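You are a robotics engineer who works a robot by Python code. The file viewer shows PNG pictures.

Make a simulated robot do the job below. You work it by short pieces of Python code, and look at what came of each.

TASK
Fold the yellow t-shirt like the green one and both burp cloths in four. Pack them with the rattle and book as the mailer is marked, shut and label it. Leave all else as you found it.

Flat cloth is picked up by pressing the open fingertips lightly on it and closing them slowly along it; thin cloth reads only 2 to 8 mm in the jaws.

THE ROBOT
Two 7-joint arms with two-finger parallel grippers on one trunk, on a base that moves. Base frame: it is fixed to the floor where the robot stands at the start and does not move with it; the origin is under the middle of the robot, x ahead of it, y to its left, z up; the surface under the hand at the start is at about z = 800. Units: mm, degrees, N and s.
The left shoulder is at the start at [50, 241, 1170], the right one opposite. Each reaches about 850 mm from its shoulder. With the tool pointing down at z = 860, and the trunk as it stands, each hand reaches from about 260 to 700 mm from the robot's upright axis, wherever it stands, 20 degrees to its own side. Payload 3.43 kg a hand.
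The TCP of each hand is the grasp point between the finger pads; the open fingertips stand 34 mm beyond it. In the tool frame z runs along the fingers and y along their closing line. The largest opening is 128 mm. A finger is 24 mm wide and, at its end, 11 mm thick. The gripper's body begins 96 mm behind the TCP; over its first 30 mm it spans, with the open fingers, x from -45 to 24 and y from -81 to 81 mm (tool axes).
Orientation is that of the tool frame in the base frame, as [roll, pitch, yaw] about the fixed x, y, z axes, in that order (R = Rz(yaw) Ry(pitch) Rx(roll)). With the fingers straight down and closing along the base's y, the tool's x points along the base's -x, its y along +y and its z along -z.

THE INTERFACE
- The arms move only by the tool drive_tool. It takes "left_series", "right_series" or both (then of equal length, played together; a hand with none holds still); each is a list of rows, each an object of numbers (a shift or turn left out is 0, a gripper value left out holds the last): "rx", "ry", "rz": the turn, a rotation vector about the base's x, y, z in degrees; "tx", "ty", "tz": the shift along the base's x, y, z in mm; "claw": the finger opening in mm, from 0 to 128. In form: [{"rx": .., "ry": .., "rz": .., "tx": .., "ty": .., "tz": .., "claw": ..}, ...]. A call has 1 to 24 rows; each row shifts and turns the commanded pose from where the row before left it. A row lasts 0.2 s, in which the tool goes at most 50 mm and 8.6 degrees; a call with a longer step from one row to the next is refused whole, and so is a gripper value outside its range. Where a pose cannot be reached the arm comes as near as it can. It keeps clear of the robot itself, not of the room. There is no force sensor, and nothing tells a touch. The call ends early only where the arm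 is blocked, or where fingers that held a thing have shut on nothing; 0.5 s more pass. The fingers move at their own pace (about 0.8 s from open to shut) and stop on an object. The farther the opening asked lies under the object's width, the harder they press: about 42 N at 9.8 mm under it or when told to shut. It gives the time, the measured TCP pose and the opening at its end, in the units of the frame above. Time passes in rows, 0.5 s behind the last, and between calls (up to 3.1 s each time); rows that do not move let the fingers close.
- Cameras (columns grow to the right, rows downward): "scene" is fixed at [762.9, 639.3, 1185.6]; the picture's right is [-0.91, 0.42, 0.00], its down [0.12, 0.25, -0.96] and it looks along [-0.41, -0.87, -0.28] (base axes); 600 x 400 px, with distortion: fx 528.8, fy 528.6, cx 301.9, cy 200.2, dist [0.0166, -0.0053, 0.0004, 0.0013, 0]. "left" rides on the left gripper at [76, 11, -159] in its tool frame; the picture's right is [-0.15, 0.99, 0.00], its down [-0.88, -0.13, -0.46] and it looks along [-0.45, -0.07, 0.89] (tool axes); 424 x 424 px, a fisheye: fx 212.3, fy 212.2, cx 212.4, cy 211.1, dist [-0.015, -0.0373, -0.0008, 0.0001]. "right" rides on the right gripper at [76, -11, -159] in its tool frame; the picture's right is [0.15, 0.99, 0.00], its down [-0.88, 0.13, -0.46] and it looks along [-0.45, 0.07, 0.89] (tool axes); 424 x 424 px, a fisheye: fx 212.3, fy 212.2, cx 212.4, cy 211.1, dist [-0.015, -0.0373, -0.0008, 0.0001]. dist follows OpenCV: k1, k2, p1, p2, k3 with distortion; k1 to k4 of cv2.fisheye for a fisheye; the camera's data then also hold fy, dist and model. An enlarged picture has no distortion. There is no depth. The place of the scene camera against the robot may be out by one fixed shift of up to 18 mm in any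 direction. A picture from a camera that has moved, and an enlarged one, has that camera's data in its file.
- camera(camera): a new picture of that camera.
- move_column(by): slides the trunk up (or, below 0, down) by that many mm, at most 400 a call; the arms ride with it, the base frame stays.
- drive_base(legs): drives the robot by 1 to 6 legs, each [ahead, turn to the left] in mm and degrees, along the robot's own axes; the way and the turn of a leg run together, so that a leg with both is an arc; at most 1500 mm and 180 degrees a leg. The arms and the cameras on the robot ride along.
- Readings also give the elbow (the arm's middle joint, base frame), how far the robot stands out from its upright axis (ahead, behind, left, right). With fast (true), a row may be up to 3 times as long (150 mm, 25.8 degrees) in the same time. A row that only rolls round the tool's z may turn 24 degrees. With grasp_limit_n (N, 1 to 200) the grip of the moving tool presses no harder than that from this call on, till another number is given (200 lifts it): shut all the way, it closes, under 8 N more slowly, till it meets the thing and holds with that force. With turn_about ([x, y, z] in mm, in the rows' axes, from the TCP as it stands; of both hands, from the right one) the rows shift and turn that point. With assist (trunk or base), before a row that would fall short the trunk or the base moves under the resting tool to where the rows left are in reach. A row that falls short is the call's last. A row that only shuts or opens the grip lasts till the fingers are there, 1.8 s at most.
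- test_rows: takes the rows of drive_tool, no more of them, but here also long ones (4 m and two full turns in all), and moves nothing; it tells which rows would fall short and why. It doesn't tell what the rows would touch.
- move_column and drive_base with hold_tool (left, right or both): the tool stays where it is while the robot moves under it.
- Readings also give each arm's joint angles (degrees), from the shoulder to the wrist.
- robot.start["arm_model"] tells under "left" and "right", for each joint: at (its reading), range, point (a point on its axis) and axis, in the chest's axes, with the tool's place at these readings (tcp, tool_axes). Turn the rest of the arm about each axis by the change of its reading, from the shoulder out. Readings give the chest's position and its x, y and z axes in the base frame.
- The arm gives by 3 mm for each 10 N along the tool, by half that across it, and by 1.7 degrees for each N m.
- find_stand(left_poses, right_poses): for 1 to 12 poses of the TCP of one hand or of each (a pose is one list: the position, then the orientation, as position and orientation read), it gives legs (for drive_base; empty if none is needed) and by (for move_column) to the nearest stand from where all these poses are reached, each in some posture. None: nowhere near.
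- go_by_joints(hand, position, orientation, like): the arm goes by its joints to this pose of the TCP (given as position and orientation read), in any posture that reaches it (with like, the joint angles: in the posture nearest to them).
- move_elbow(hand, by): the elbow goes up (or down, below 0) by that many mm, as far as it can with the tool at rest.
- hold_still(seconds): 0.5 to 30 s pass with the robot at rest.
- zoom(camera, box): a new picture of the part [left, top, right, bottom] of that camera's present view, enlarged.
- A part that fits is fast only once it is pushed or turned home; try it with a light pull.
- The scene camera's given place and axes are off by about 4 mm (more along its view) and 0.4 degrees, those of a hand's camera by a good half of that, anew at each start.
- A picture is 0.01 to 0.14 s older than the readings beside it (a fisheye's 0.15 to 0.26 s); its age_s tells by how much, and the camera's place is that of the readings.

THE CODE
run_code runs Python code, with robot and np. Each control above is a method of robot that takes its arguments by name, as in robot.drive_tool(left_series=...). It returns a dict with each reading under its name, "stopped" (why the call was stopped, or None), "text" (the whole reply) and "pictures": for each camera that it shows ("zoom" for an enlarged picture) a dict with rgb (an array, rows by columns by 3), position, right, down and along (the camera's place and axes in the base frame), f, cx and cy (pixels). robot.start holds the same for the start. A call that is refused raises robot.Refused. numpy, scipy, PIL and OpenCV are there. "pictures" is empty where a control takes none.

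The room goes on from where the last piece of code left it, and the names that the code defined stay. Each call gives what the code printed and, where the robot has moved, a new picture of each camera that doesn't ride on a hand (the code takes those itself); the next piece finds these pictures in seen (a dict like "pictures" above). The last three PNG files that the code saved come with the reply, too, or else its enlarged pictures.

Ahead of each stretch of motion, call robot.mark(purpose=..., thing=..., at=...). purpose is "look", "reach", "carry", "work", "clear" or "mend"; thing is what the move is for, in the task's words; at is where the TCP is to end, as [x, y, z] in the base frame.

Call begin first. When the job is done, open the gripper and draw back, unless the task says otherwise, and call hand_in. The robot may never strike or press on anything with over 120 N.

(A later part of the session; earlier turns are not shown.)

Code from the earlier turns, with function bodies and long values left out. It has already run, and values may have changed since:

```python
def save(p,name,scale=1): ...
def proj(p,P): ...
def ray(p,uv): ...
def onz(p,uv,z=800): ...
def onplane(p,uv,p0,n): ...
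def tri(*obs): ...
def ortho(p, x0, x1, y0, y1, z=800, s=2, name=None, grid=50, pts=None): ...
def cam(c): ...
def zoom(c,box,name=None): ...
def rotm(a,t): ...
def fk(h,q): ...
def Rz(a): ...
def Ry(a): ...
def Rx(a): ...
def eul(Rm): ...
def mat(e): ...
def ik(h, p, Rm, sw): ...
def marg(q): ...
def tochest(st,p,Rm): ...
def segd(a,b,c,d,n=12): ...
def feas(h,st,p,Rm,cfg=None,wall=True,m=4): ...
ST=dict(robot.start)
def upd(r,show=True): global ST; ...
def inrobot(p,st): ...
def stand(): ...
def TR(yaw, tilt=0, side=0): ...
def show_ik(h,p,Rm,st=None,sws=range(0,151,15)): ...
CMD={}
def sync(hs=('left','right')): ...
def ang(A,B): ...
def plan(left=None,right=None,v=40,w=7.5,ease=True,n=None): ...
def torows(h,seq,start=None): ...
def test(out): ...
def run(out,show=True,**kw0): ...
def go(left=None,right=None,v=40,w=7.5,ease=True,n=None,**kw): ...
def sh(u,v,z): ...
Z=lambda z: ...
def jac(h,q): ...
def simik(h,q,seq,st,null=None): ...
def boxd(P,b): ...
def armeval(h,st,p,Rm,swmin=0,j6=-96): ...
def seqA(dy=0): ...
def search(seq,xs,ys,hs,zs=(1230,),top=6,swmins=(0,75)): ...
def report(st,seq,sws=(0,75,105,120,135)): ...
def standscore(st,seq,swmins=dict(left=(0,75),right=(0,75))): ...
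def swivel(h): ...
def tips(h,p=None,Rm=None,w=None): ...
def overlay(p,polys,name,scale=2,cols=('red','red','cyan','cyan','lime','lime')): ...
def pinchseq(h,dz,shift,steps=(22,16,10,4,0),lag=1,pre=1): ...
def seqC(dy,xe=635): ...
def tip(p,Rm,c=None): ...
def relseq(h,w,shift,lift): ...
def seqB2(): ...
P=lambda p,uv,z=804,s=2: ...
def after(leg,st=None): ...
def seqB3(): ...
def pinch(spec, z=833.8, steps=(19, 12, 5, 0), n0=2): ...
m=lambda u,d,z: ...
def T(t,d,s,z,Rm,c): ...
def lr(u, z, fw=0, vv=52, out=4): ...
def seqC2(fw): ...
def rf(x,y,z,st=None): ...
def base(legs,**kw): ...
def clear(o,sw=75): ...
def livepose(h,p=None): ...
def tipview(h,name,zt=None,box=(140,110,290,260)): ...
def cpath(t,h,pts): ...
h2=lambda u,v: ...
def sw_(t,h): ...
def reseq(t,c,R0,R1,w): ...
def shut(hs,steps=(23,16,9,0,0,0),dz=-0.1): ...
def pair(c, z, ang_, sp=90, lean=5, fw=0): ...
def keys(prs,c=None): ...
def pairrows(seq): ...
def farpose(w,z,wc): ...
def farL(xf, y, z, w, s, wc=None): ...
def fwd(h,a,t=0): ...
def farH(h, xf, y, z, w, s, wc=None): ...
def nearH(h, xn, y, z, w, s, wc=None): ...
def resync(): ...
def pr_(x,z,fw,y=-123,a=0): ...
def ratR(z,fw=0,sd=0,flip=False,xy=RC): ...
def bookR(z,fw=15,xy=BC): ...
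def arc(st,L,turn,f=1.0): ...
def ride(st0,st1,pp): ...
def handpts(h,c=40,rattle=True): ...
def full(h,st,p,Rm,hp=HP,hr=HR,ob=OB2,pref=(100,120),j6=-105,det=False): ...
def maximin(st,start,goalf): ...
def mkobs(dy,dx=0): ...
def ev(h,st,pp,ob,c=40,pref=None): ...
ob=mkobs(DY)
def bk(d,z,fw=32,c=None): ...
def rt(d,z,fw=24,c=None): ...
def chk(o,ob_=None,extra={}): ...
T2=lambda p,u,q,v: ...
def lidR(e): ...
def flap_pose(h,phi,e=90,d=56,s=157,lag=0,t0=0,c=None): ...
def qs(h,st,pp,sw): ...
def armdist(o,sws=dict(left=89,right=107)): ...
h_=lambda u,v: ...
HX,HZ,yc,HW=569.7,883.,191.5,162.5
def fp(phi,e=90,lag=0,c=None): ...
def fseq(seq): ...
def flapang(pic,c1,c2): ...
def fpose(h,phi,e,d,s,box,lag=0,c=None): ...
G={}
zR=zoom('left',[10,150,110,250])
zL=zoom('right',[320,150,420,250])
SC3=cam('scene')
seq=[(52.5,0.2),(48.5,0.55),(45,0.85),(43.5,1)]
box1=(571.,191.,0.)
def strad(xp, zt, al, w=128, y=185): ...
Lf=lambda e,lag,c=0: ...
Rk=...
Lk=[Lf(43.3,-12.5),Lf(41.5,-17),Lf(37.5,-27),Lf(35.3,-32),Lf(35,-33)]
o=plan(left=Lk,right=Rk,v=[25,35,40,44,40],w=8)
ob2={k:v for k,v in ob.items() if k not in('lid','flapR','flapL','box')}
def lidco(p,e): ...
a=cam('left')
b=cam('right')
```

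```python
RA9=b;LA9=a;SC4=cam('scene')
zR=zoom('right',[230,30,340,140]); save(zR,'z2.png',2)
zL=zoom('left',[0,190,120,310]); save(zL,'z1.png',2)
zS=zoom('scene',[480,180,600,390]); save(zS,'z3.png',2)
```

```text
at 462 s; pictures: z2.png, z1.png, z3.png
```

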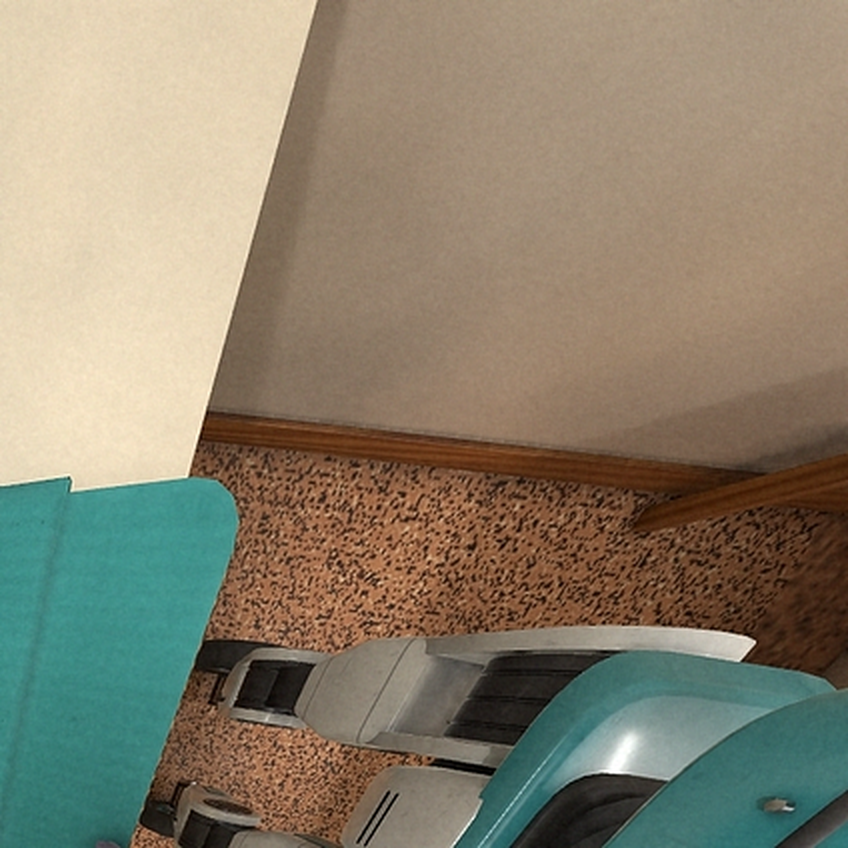

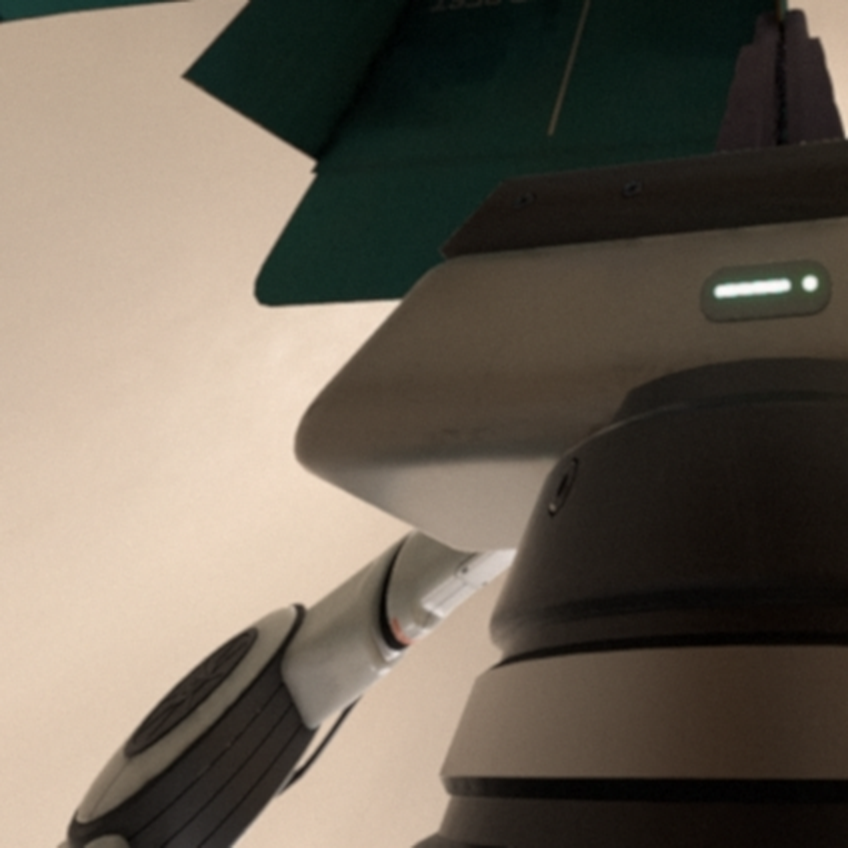

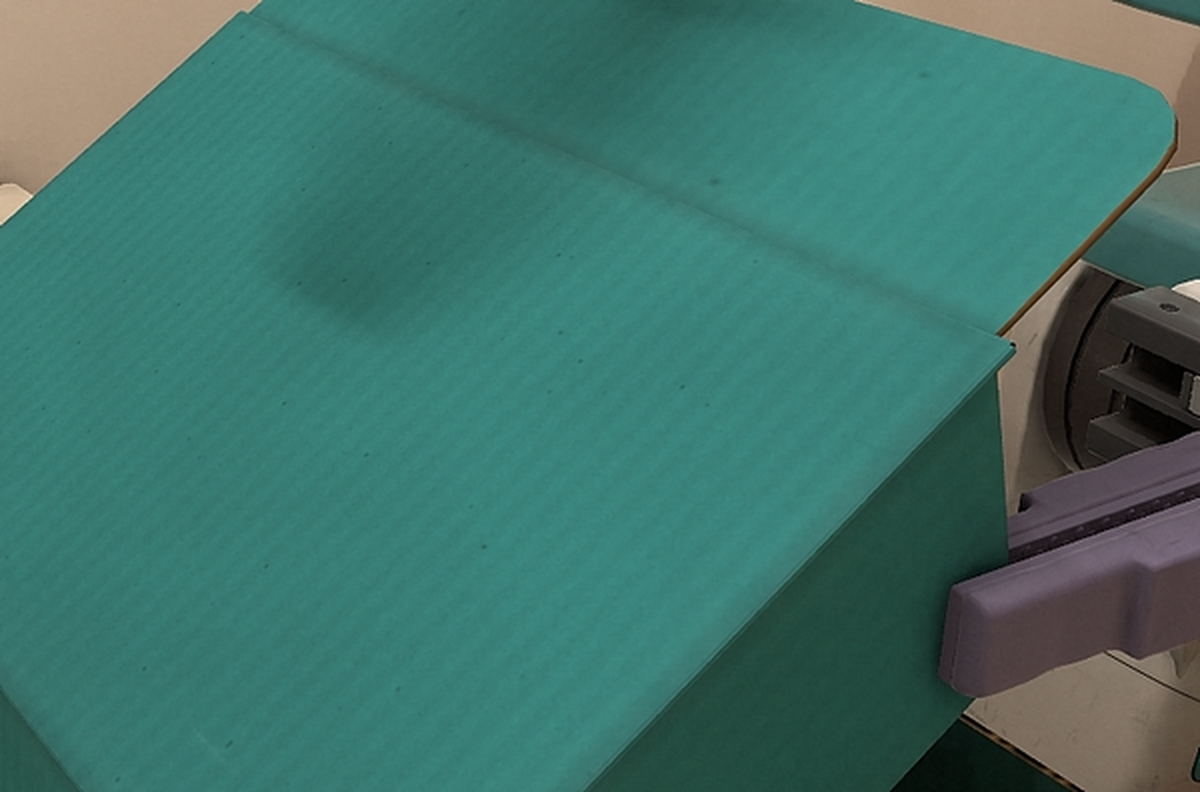

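```python
print('lid top R: R+L',tri((zR,h_(70,477)),(zL,h_(312,172))),' R+S',tri((zR,h_(70,477)),(zS,h_(241,11))))
def line_y(pa,ua,pb,ub):
    # a line along y seen by two cameras: intersect the rays in the x-z projection
    A=[];B=[]
    for p,u in((pa,ua),(pb,ub)):
        d=ray(p,u); d=np.array(d[-1] if isinstance(d,tuple) else d,float); o_=np.array(p['position'],float)
        n=np.array([-d[2],d[0]]);A.append(n);B.append(n@o_[[0,2]])
    return np.linalg.solve(A,B).round(1)
print('tip edge R+L',line_y(zR,h_(204,640),zL,h_(350,302)),'R+S',line_y(zR,h_(204,640),zS,h_(1000,41)),'R+S2',line_y(zR,h_(160,770),zS,h_(900,12)))
print('crease R+L',line_y(zR,h_(45,650),zL,h_(450,160)),'R+S',line_y(zR,h_(45,650),zS,h_(640,184)))
print('dust corner R',onplane(zL,h_(183,76),[0,25,0],[0,1,0]).round(1))
print('box front L',P(a,(453,276),883),P(a,(427,63),800),'back R',P(b,(297,117),883),'back L',P(b,(276,453),883))
```

```text
lid top R: R+L (array([ 401.6,   26. , 1004. ]), array([3.4, 3.4]))  R+S (array([ 399.2,   24.1, 1005. ]), array([0.7, 0.7]))
tip edge R+L [ 324.1 1023.4] R+S [ 335.1 1052.5] R+S2 [ 334.1 1052.4]
crease R+L [393.2 994.8] R+S [ 393.8 1003.1]
dust corner R [390.2  25.  923.8]
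box front L [357.7 365.4 883. ] [361.2 365.1 800. ] back R [576.8  12.8 883. ] back L [574.3 363.7 883. ]
at 462 s; pictures: none, as the robot has not moved
```

```python
pts=[(354,1047),(350,1037),(345,1025),(338.5,1007),(336,990),(335.5,977),(336,970)]
o={'right':[strad(x,z,5) for x,z in pts]}
if test(o):
    robot.mark(purpose="work", thing="mailer front flap", at=np.round(o['right'][-1][0]).tolist())
    res=run(o)
    a=cam('left'); b=cam('right');a=cam('left'); b=cam('right'); save(a,'l.png',2); save(b,'r.png',2)
    zS=zoom('scene',[420,170,600,400]); save(zS,'z3.png',2)
```

```text
7 rows: every row is in reach
stopped: None t 463.3
L [375.2, 350.7, 939.0] [-131.2, 86.7, -131.2] w 3.2 E [159.0, 614.0, 1091.0] q [59, 40, -119, 119, -44, -95, 118]
R [396.7, 185.0, 1012.6] [-175.7, 0.2, -90.0] w 127.7 E [250.0, -78.0, 1317.0] q [108, 8, -111, 81, 107, -74, -21]
base [-100.9, 186.5, 0.1] chest [-97.7, 185.9, 1227.5] out [570.0, 280.0, 500.0, 330.0]
right meas-cmd [-0.1  0.   3.2] 0.7
at 463 s; pictures: scene, l.png, r.png, z3.png
```

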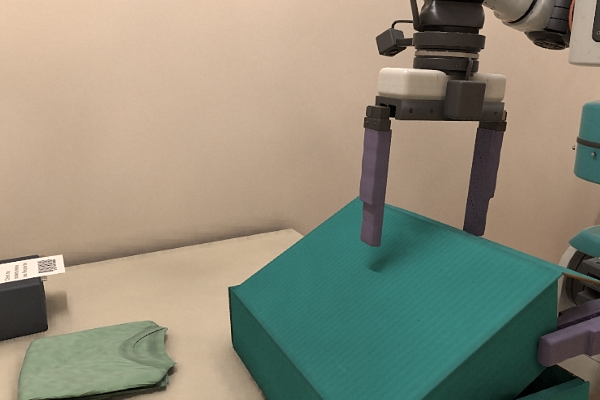

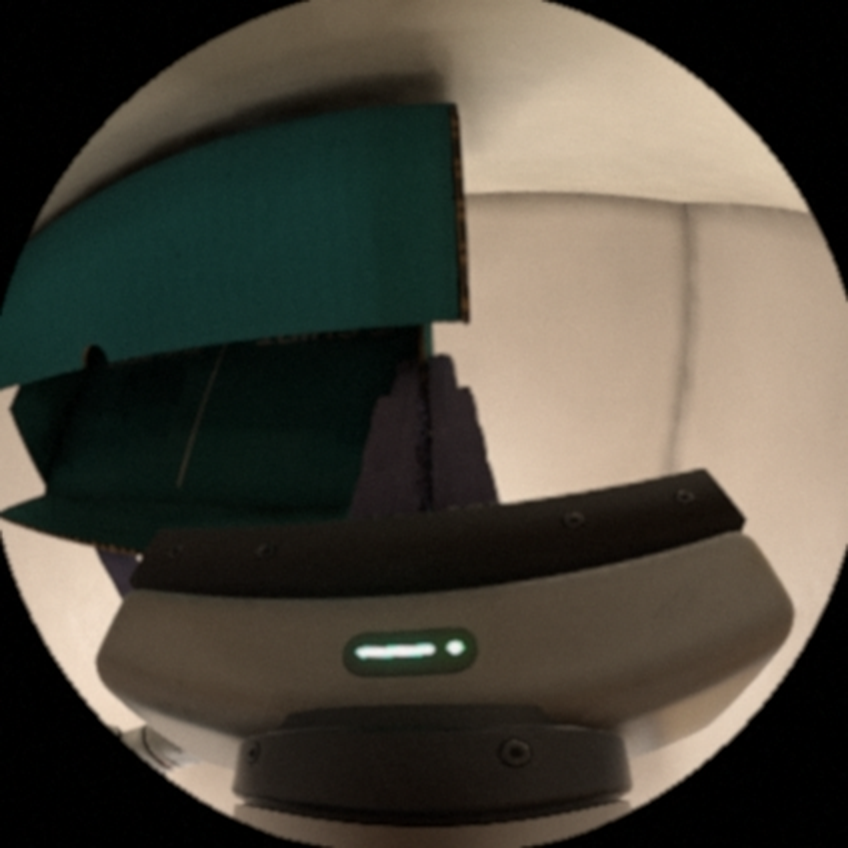

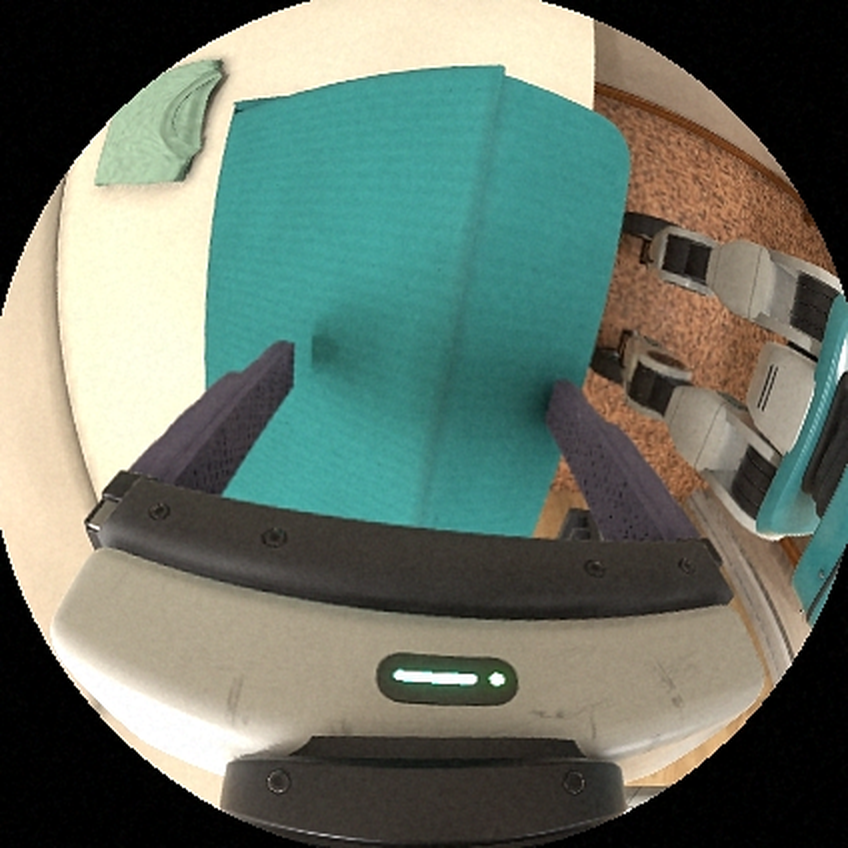

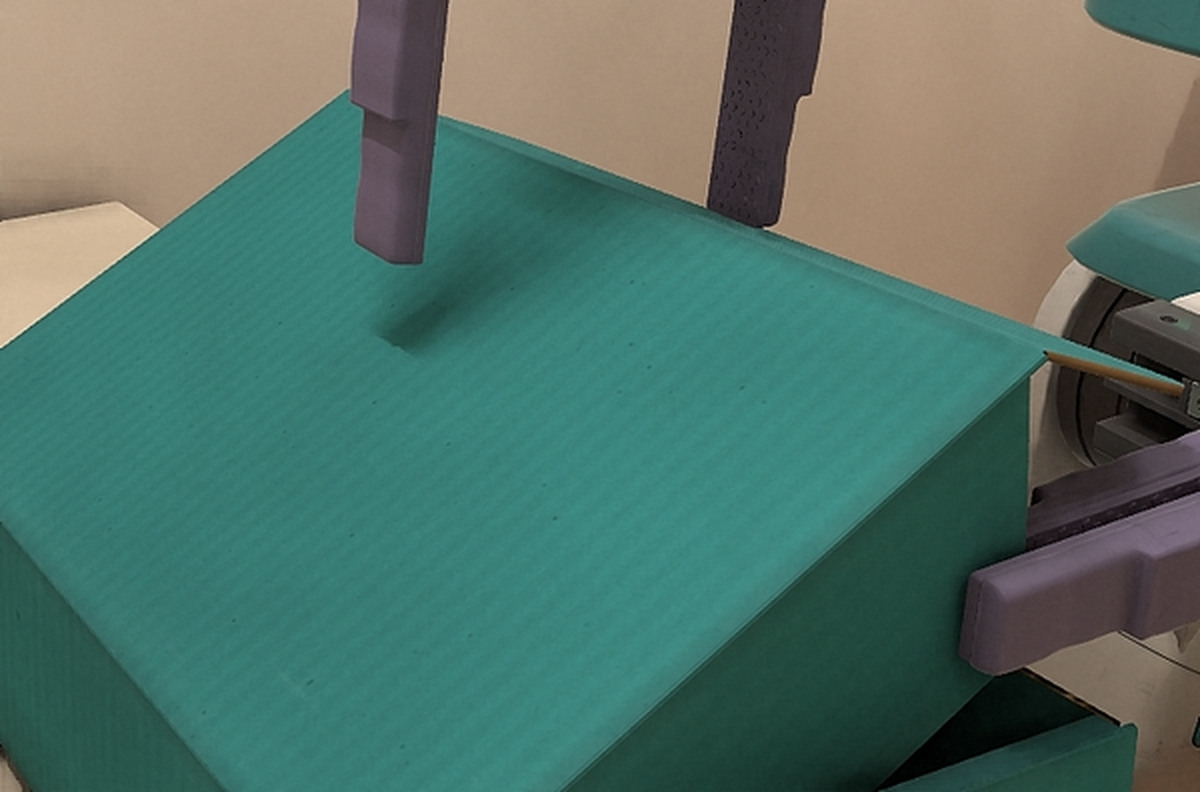

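```python
RA10=b;LA10=a;SC5=cam('scene')
print('lid top R',tri((b,h_(504,66)),(zS,h_(348,90))),' before',tri((RA9,h_(509,104)),(SC4,(353,183))))
print('front L top',tri((a,h_(469,321)),(zS,h_(1137,726))),'front L bottom',onplane(a,h_(457,105),[357,0,0],[1,0,0]).round(1))
print('back R',tri((b,h_(234,102)),(SC5,(229,287))),'before',tri((RA9,h_(297,117)),(SC4,(229,287))))
print('crease line',line_y(b,h_(451,370),zS,h_(700,218)))
print('lid top L',onplane(zS,h_(1047,353),[0,355,0],[0,1,0]).round(1))
print('tip edge', line_y(b,h_(588,380),zS,h_(760,228)))
pR=np.array(ST['right_position']);RR_=mat(ST['right_orientation'])
print('B inner tip',(pR+34*RR_[:,2]+63.85*RR_[:,1]).round(1),(pR+34*RR_[:,2]-63.85*RR_[:,1]).round(1))
zR=zoom('right',[250,160,320,230]); save(zR,'z2.png',2)
zL=zoom('left',[0,230,90,320]); save(zL,'z1.png',2)
```

```text
lid top R (array([387.9,  23.2, 984.5]), array([0.5, 0.5]))  before (array([ 398.2,   24.1, 1004.8]), array([0.2, 0.2]))
front L top (array([351.2, 369.6, 895.4]), array([1.5, 1.5])) front L bottom [357.  372.6 820.3]
back R (array([579.3,  13.8, 879.4]), array([0.5, 0.5])) before (array([578.6,  11.7, 878.1]), array([0.3, 0.3]))
crease line [388.4 997. ]
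lid top L [ 386.7  355.  1001.3]
tip edge [314.  965.6]
B inner tip [335.6 185.1 973.9] [462.9 185.1 983.5]
at 463 s; pictures: z2.png, z1.png
```

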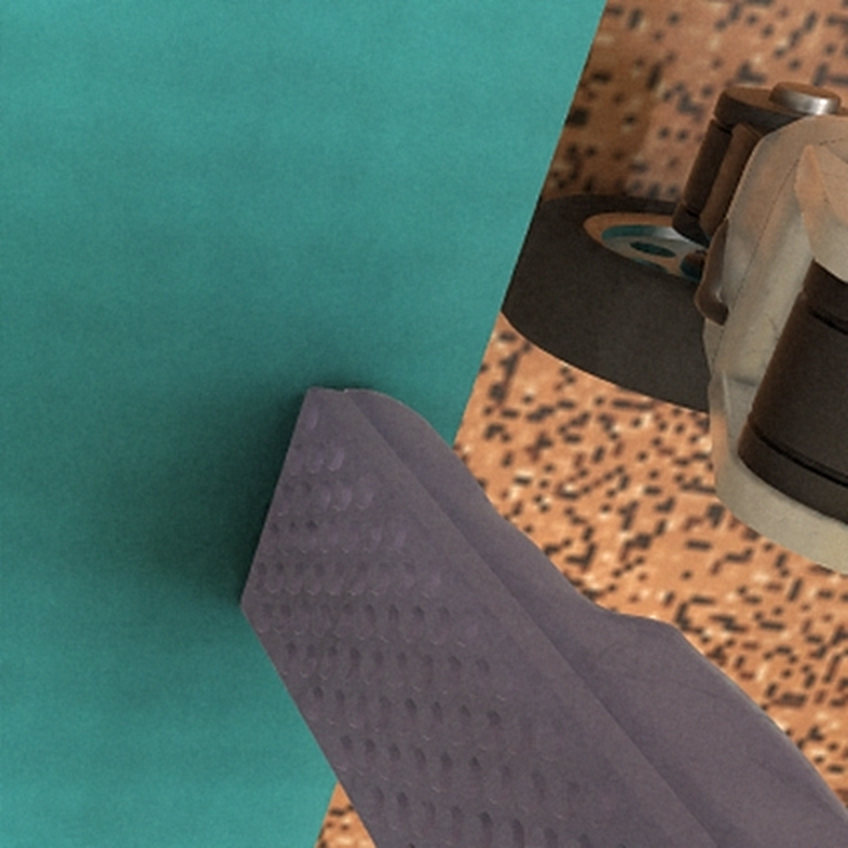

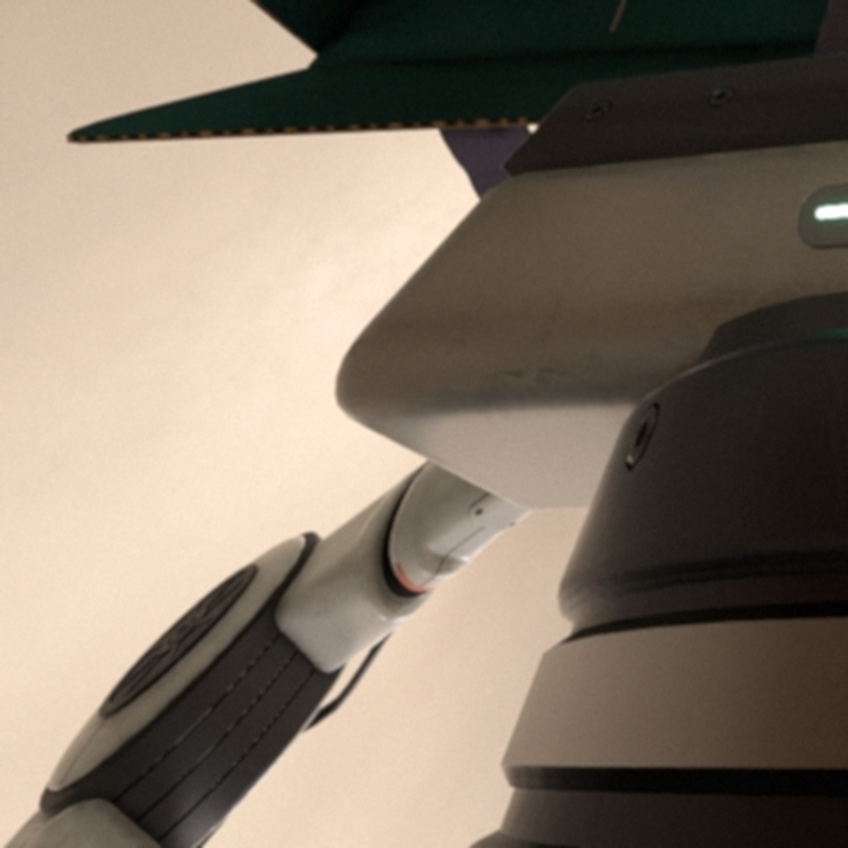

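```python
HXb=573.; LL=212.; RB=56.
def geo(e,phi,a_):
    e_,p_=np.radians(e),np.radians(phi-e)
    u=np.array([-np.cos(e_),np.sin(e_)]);n=np.array([np.sin(e_),np.cos(e_)])
    C=np.array([HXb,HZ])+LL*u; d=np.array([-np.cos(p_),-np.sin(p_)]); m=np.array([-np.sin(p_),np.cos(p_)])
    B=C+RB*d+1.5*m; A=C-a_*u+1.5*n; T=C+80*d
    return B,A,np.linalg.norm(A-B),np.degrees(np.arctan2(*(A-B)[::-1])),T,C
from scipy.optimize import brentq
aa=brentq(lambda a_:geo(28.5,64,a_)[2]-127.7,50,130); print(aa,geo(28.5,64,aa))
B,A,w_,al,T,C=geo(28.5,64,aa)
box1=(573.,191.,0.)
Rk=[strad(B[0]+0.5,B[1]-2.5,al-0.7,128)]
Lk=[fpose('left',93,28.5,G['left']['d'],G['left']['s'],box1,-26.5,0)]
print(Lk[0][0]-CMD['left'][0],Rk[0][0]-CMD['right'][0])
o=plan(left=Lk,right=Rk,n=5)
if test(o):
    res=run(o)
    a=cam('left'); b=cam('right');a=cam('left'); b=cam('right'); save(a,'l.png',2); save(b,'r.png',2)
    zS=zoom('scene',[420,170,600,400]); save(zS,'z3.png',2)
```

```text
91.10054006660609 (array([340.22924865, 952.85946493]), array([467.46722384, 942.00646209]), np.float64(127.70000000000002), np.float64(-4.875350694669353), array([321.56153065, 937.70142072]), array([386.69077212, 984.15765718]))
[ -3.296372     0.         -20.00637651] [ 10.93657864   0.         -31.46786938]
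5 rows: every row is in reach
stopped: None t 464.9
L [372.6, 352.1, 918.8] [-129.0, 86.4, -128.7] w 2.9 E [155.0, 610.0, 1080.0] q [56, 39, -119, 115, -46, -95, 121]
R [406.4, 186.2, 982.6] [174.2, 0.3, -89.6] w 128.0 E [260.0, -55.0, 1276.0] q [100, 4, -110, 66, 113, -80, -33]
base [-100.9, 186.5, 0.1] chest [-98.3, 186.3, 1227.6] out [600.0, 280.0, 490.0, 310.0]
left meas-cmd [ 0.4  1.4 -1.6] 0.4
right meas-cmd [-1.3  1.2  4.6] 0.5
at 465 s; pictures: scene, l.png, r.png, z3.png
```

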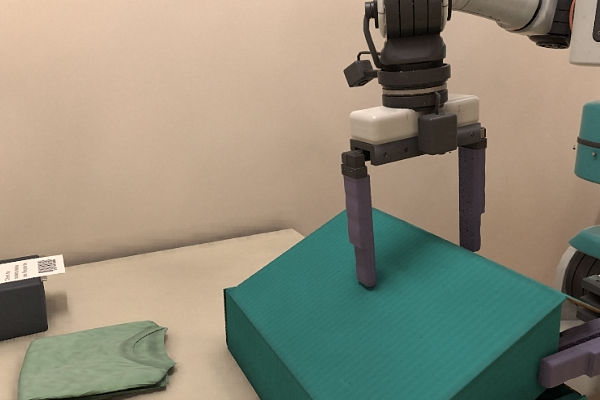

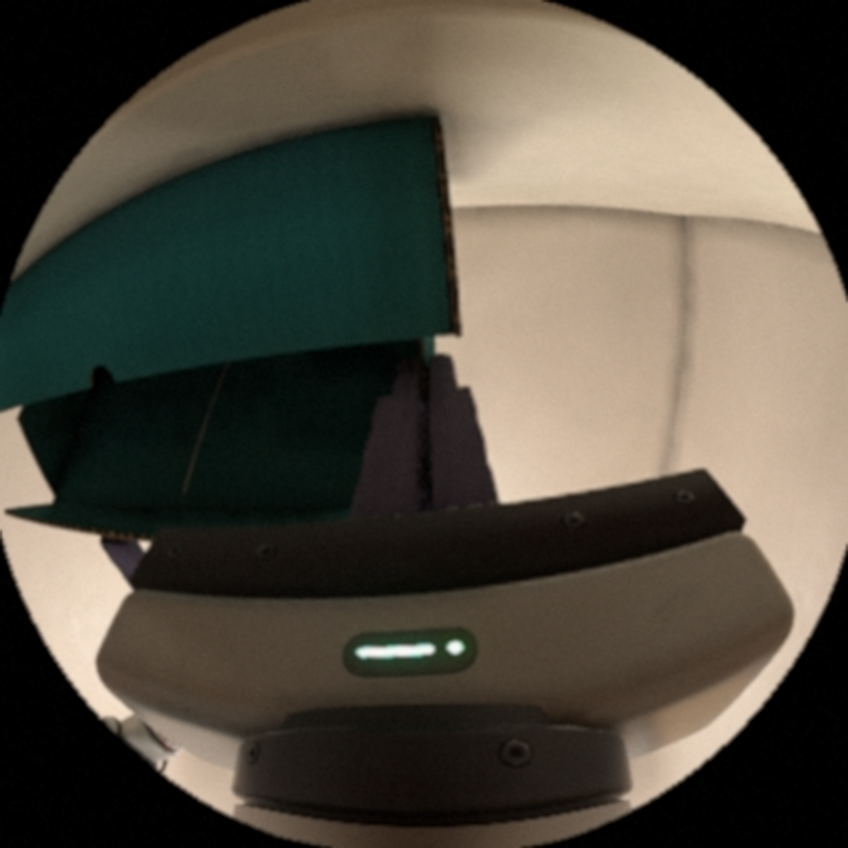

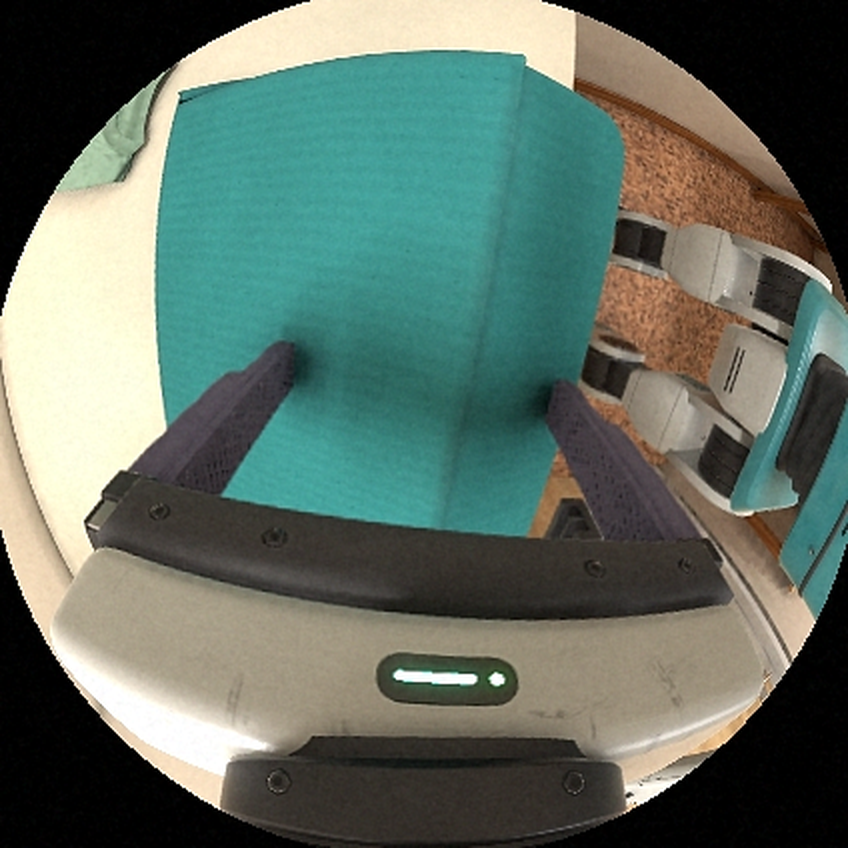

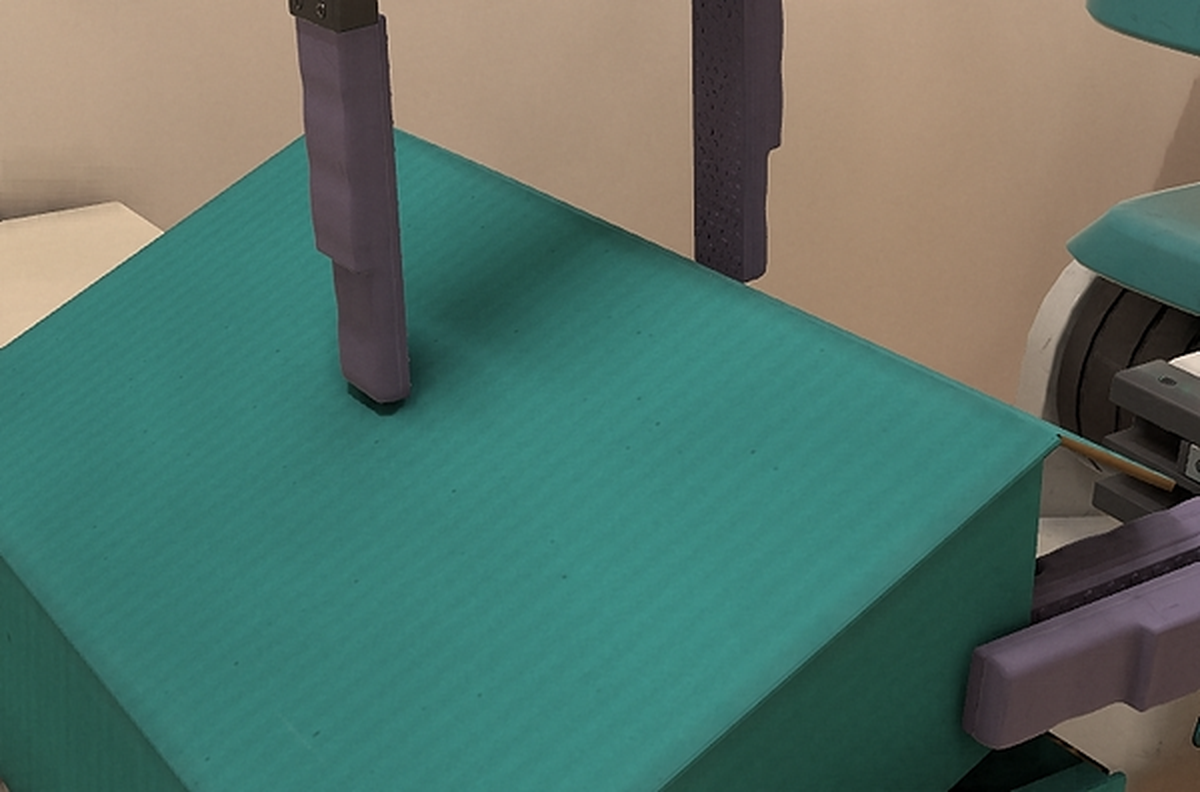

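```python
RA11=b;LA11=a;SC6=cam('scene')
print('lid top R',tri((b,h_(524,56)),(SC6,(352,206))) , onplane(b,h_(524,56),[0,25,0],[0,1,0]).round(1))
print('front L top',tri((a,h_(461,333)),(zS,h_(1122,775))),'front L top x=355',onplane(a,h_(461,333),[355,0,0],[1,0,0]).round(1),'bottom',onplane(a,h_(438,116),[355,0,0],[1,0,0]).round(1),P(a,(438,116),800))
print('back R',tri((b,h_(179,94)),(SC6,(223.5,288.5))))
print('crease line',line_y(b,h_(474,380),zS,h_(800,310)))
print('lid top L',onplane(zS,h_(1061,436),[0,353,0],[0,1,0]).round(1))
print('tip edge', onplane(b,h_(585,372),[0,0,945],[0,0,1]).round(1))
pR=np.array(ST['right_position']);RR_=mat(ST['right_orientation'])
print('B,A inner tip',(pR+34*RR_[:,2]+64*RR_[:,1]).round(1),(pR+34*RR_[:,2]-64*RR_[:,1]).round(1))
zR=zoom('right',[250,160,320,230]); save(zR,'z2.png',2)
zL=zoom('left',[130,40,250,180]); save(zL,'z1.png',2)
```

```text
lid top R (array([391.7,  19.3, 969. ]), array([3.8, 3.8])) [390.4  25.  975.9]
front L top (array([351.6, 368.1, 879.6]), array([1.6, 1.6])) front L top x=355 [355.  367.3 881.5] bottom [355.  366.7 803.8] [367.3 367.5 800. ]
back R (array([587. ,  17.9, 879.6]), array([0.9, 0.9]))
crease line [388.6 983.3]
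lid top L [374.3 353.  975.3]
tip edge [316.5 170.2 945. ]
B,A inner tip [339.3 185.9 955.2] [466.6 186.8 942.3]
at 465 s; pictures: z2.png, z1.png
```

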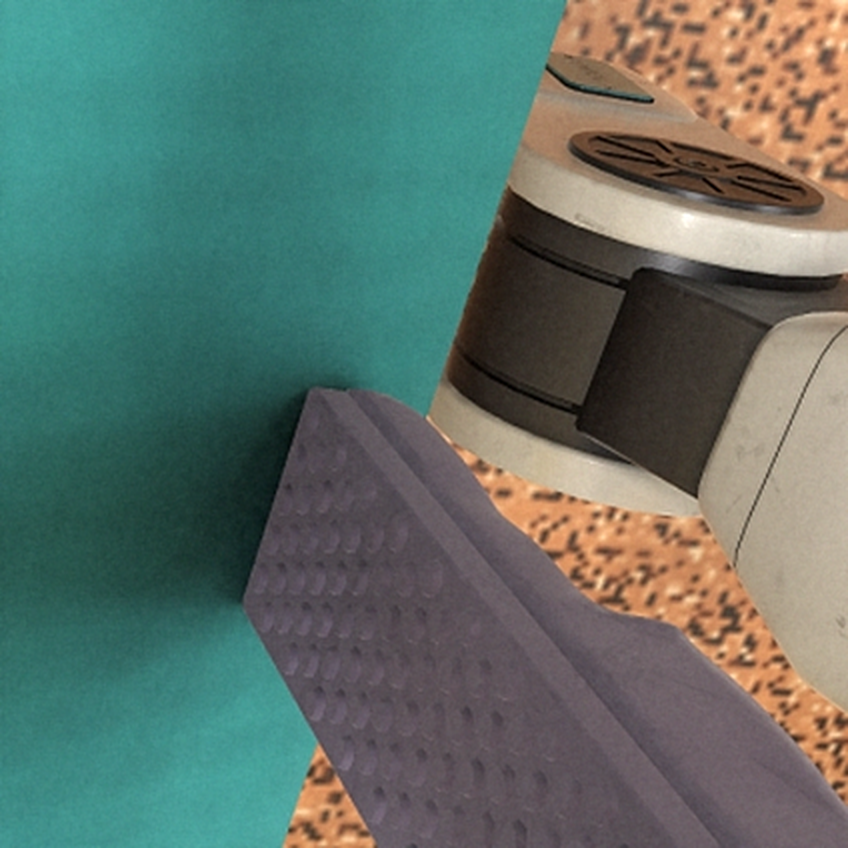

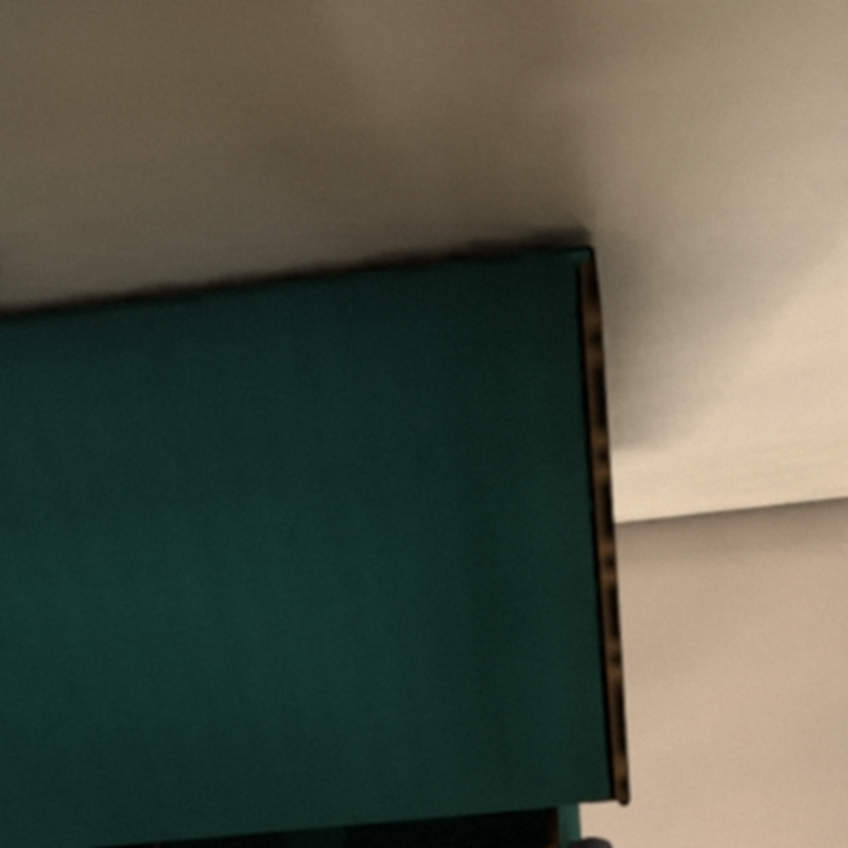

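```python
def stradA(xa,za,al,w,y=185):
    a_=np.radians(al)
    return tip((xa-w/2*np.cos(a_),y,za-w/2*np.sin(a_)),fwd('right',al),w)
Ac=CMD['right'][0]+34*CMD['right'][1][:,2]-64*CMD['right'][1][:,1]; print(Ac)
o={'right':[stradA(Ac[0],Ac[2]+0.7,-3.8,124),stradA(Ac[0],Ac[2]+1.5,-2.0,120)]}
res=run(o,grasp_limit_n=40)
a=cam('left'); b=cam('right');a=cam('left'); b=cam('right'); save(a,'l.png',2); save(b,'r.png',2)
zS=zoom('scene',[420,170,600,400]); save(zS,'z3.png',2)
```

```text
[468.12371767 185.         937.92365918]
stopped: None t 465.9
L [372.5, 351.2, 919.5] [-124.8, 86.8, -124.6] w 2.9 E [155.0, 609.0, 1080.0] q [56, 39, -120, 115, -46, -95, 120]
R [407.8, 185.2, 979.5] [177.1, 0.1, -89.7] w 120.3 E [259.0, -61.0, 1280.0] q [101, 5, -110, 69, 110, -78, -30]
base [-100.9, 186.5, 0.1] chest [-98.1, 186.0, 1227.5] out [590.0, 280.0, 490.0, 320.0]
right meas-cmd [-1.5  0.2  4. ] 1.0
at 466 s; pictures: scene, l.png, r.png, z3.png
```

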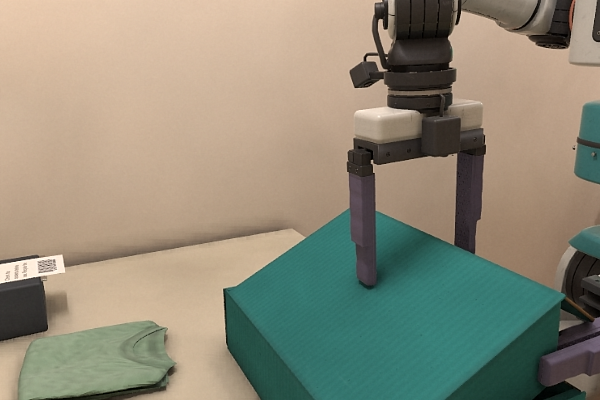

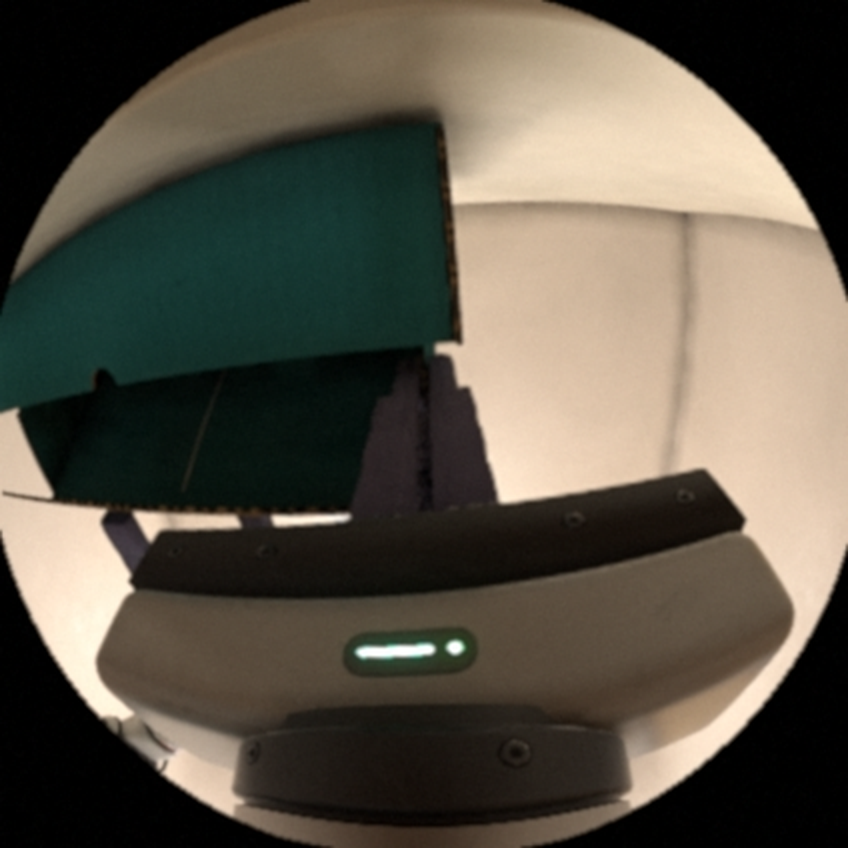

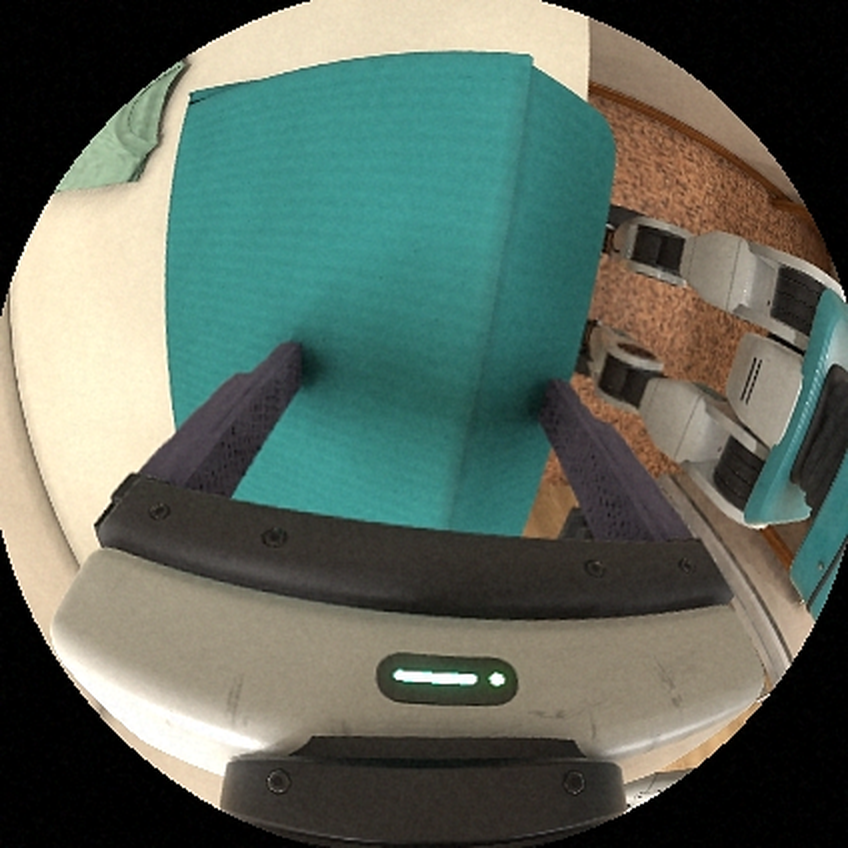

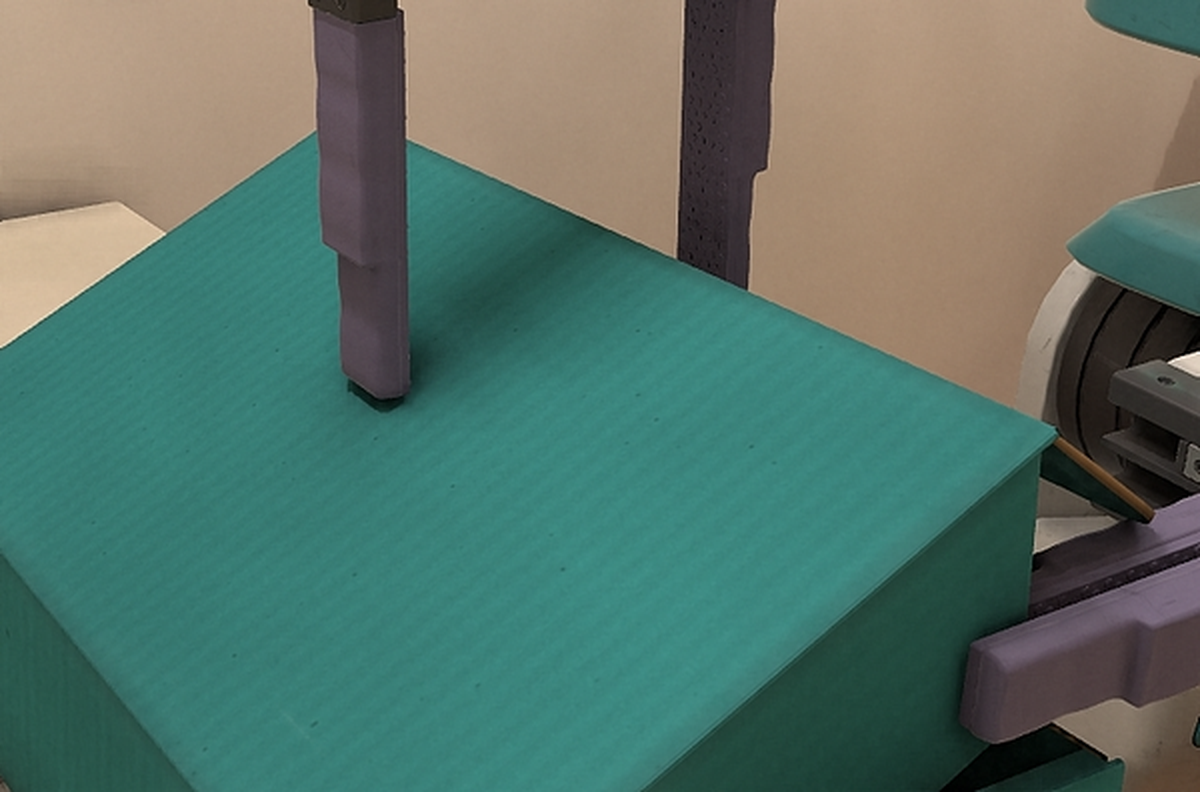

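```python
robot.mark(purpose="clear", thing="mailer side flap", at=[335,410,915])
p0,R0=CMD['left'][0].copy(),CMD['left'][1].copy()
res=run({'left':[(p0,R0,13)]})
if not res['stopped']:
    o={'left':[(p0+[-8,3,-5],R0,13),(p0+[-26,5,-7],R0,13),(p0+[-38,20,-7],R0,13),(p0+[-40,48,-4],R0,13)]}
    res=run(o)
a=cam('left'); b=cam('right');a=cam('left'); b=cam('right'); save(a,'l.png',2); save(b,'r.png',2)
zS=zoom('scene',[420,170,600,400]); save(zS,'z3.png',2)
print(np.array(ST['right_position'])-CMD['right'][0])
```

```text
stopped: None t 466.6
L [372.0, 350.3, 921.0] [-119.1, 86.6, -119.1] w 12.8 E [155.0, 609.0, 1080.0] q [56, 39, -119, 115, -47, -95, 121]
R [408.1, 185.5, 977.5] [177.2, 0.0, -89.7] w 120.3 E [260.0, -60.0, 1279.0] q [101, 5, -110, 69, 110, -78, -30]
base [-100.9, 186.5, 0.2] chest [-98.1, 186.1, 1227.6] out [590.0, 280.0, 490.0, 320.0]
left meas-cmd [-0.2 -0.4  0.6] 0.4
stopped: None t 467.9
L [332.0, 398.7, 916.4] [-123.9, 86.3, -123.9] w 13.1 E [105.0, 655.0, 1082.0] q [49, 50, -118, 121, -57, -93, 121]
R [409.0, 185.1, 976.0] [177.8, 0.1, -89.9] w 120.3 E [259.0, -61.0, 1279.0] q [101, 5, -111, 70, 110, -77, -30]
base [-100.9, 186.5, 0.1] chest [-98.0, 186.0, 1226.7] out [590.0, 280.0, 540.0, 320.0]
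left meas-cmd [-0.2 -0.  -0. ] 0.1
[-0.34685093  0.1         0.5030829 ]
at 468 s; pictures: scene, l.png, r.png, z3.png
```

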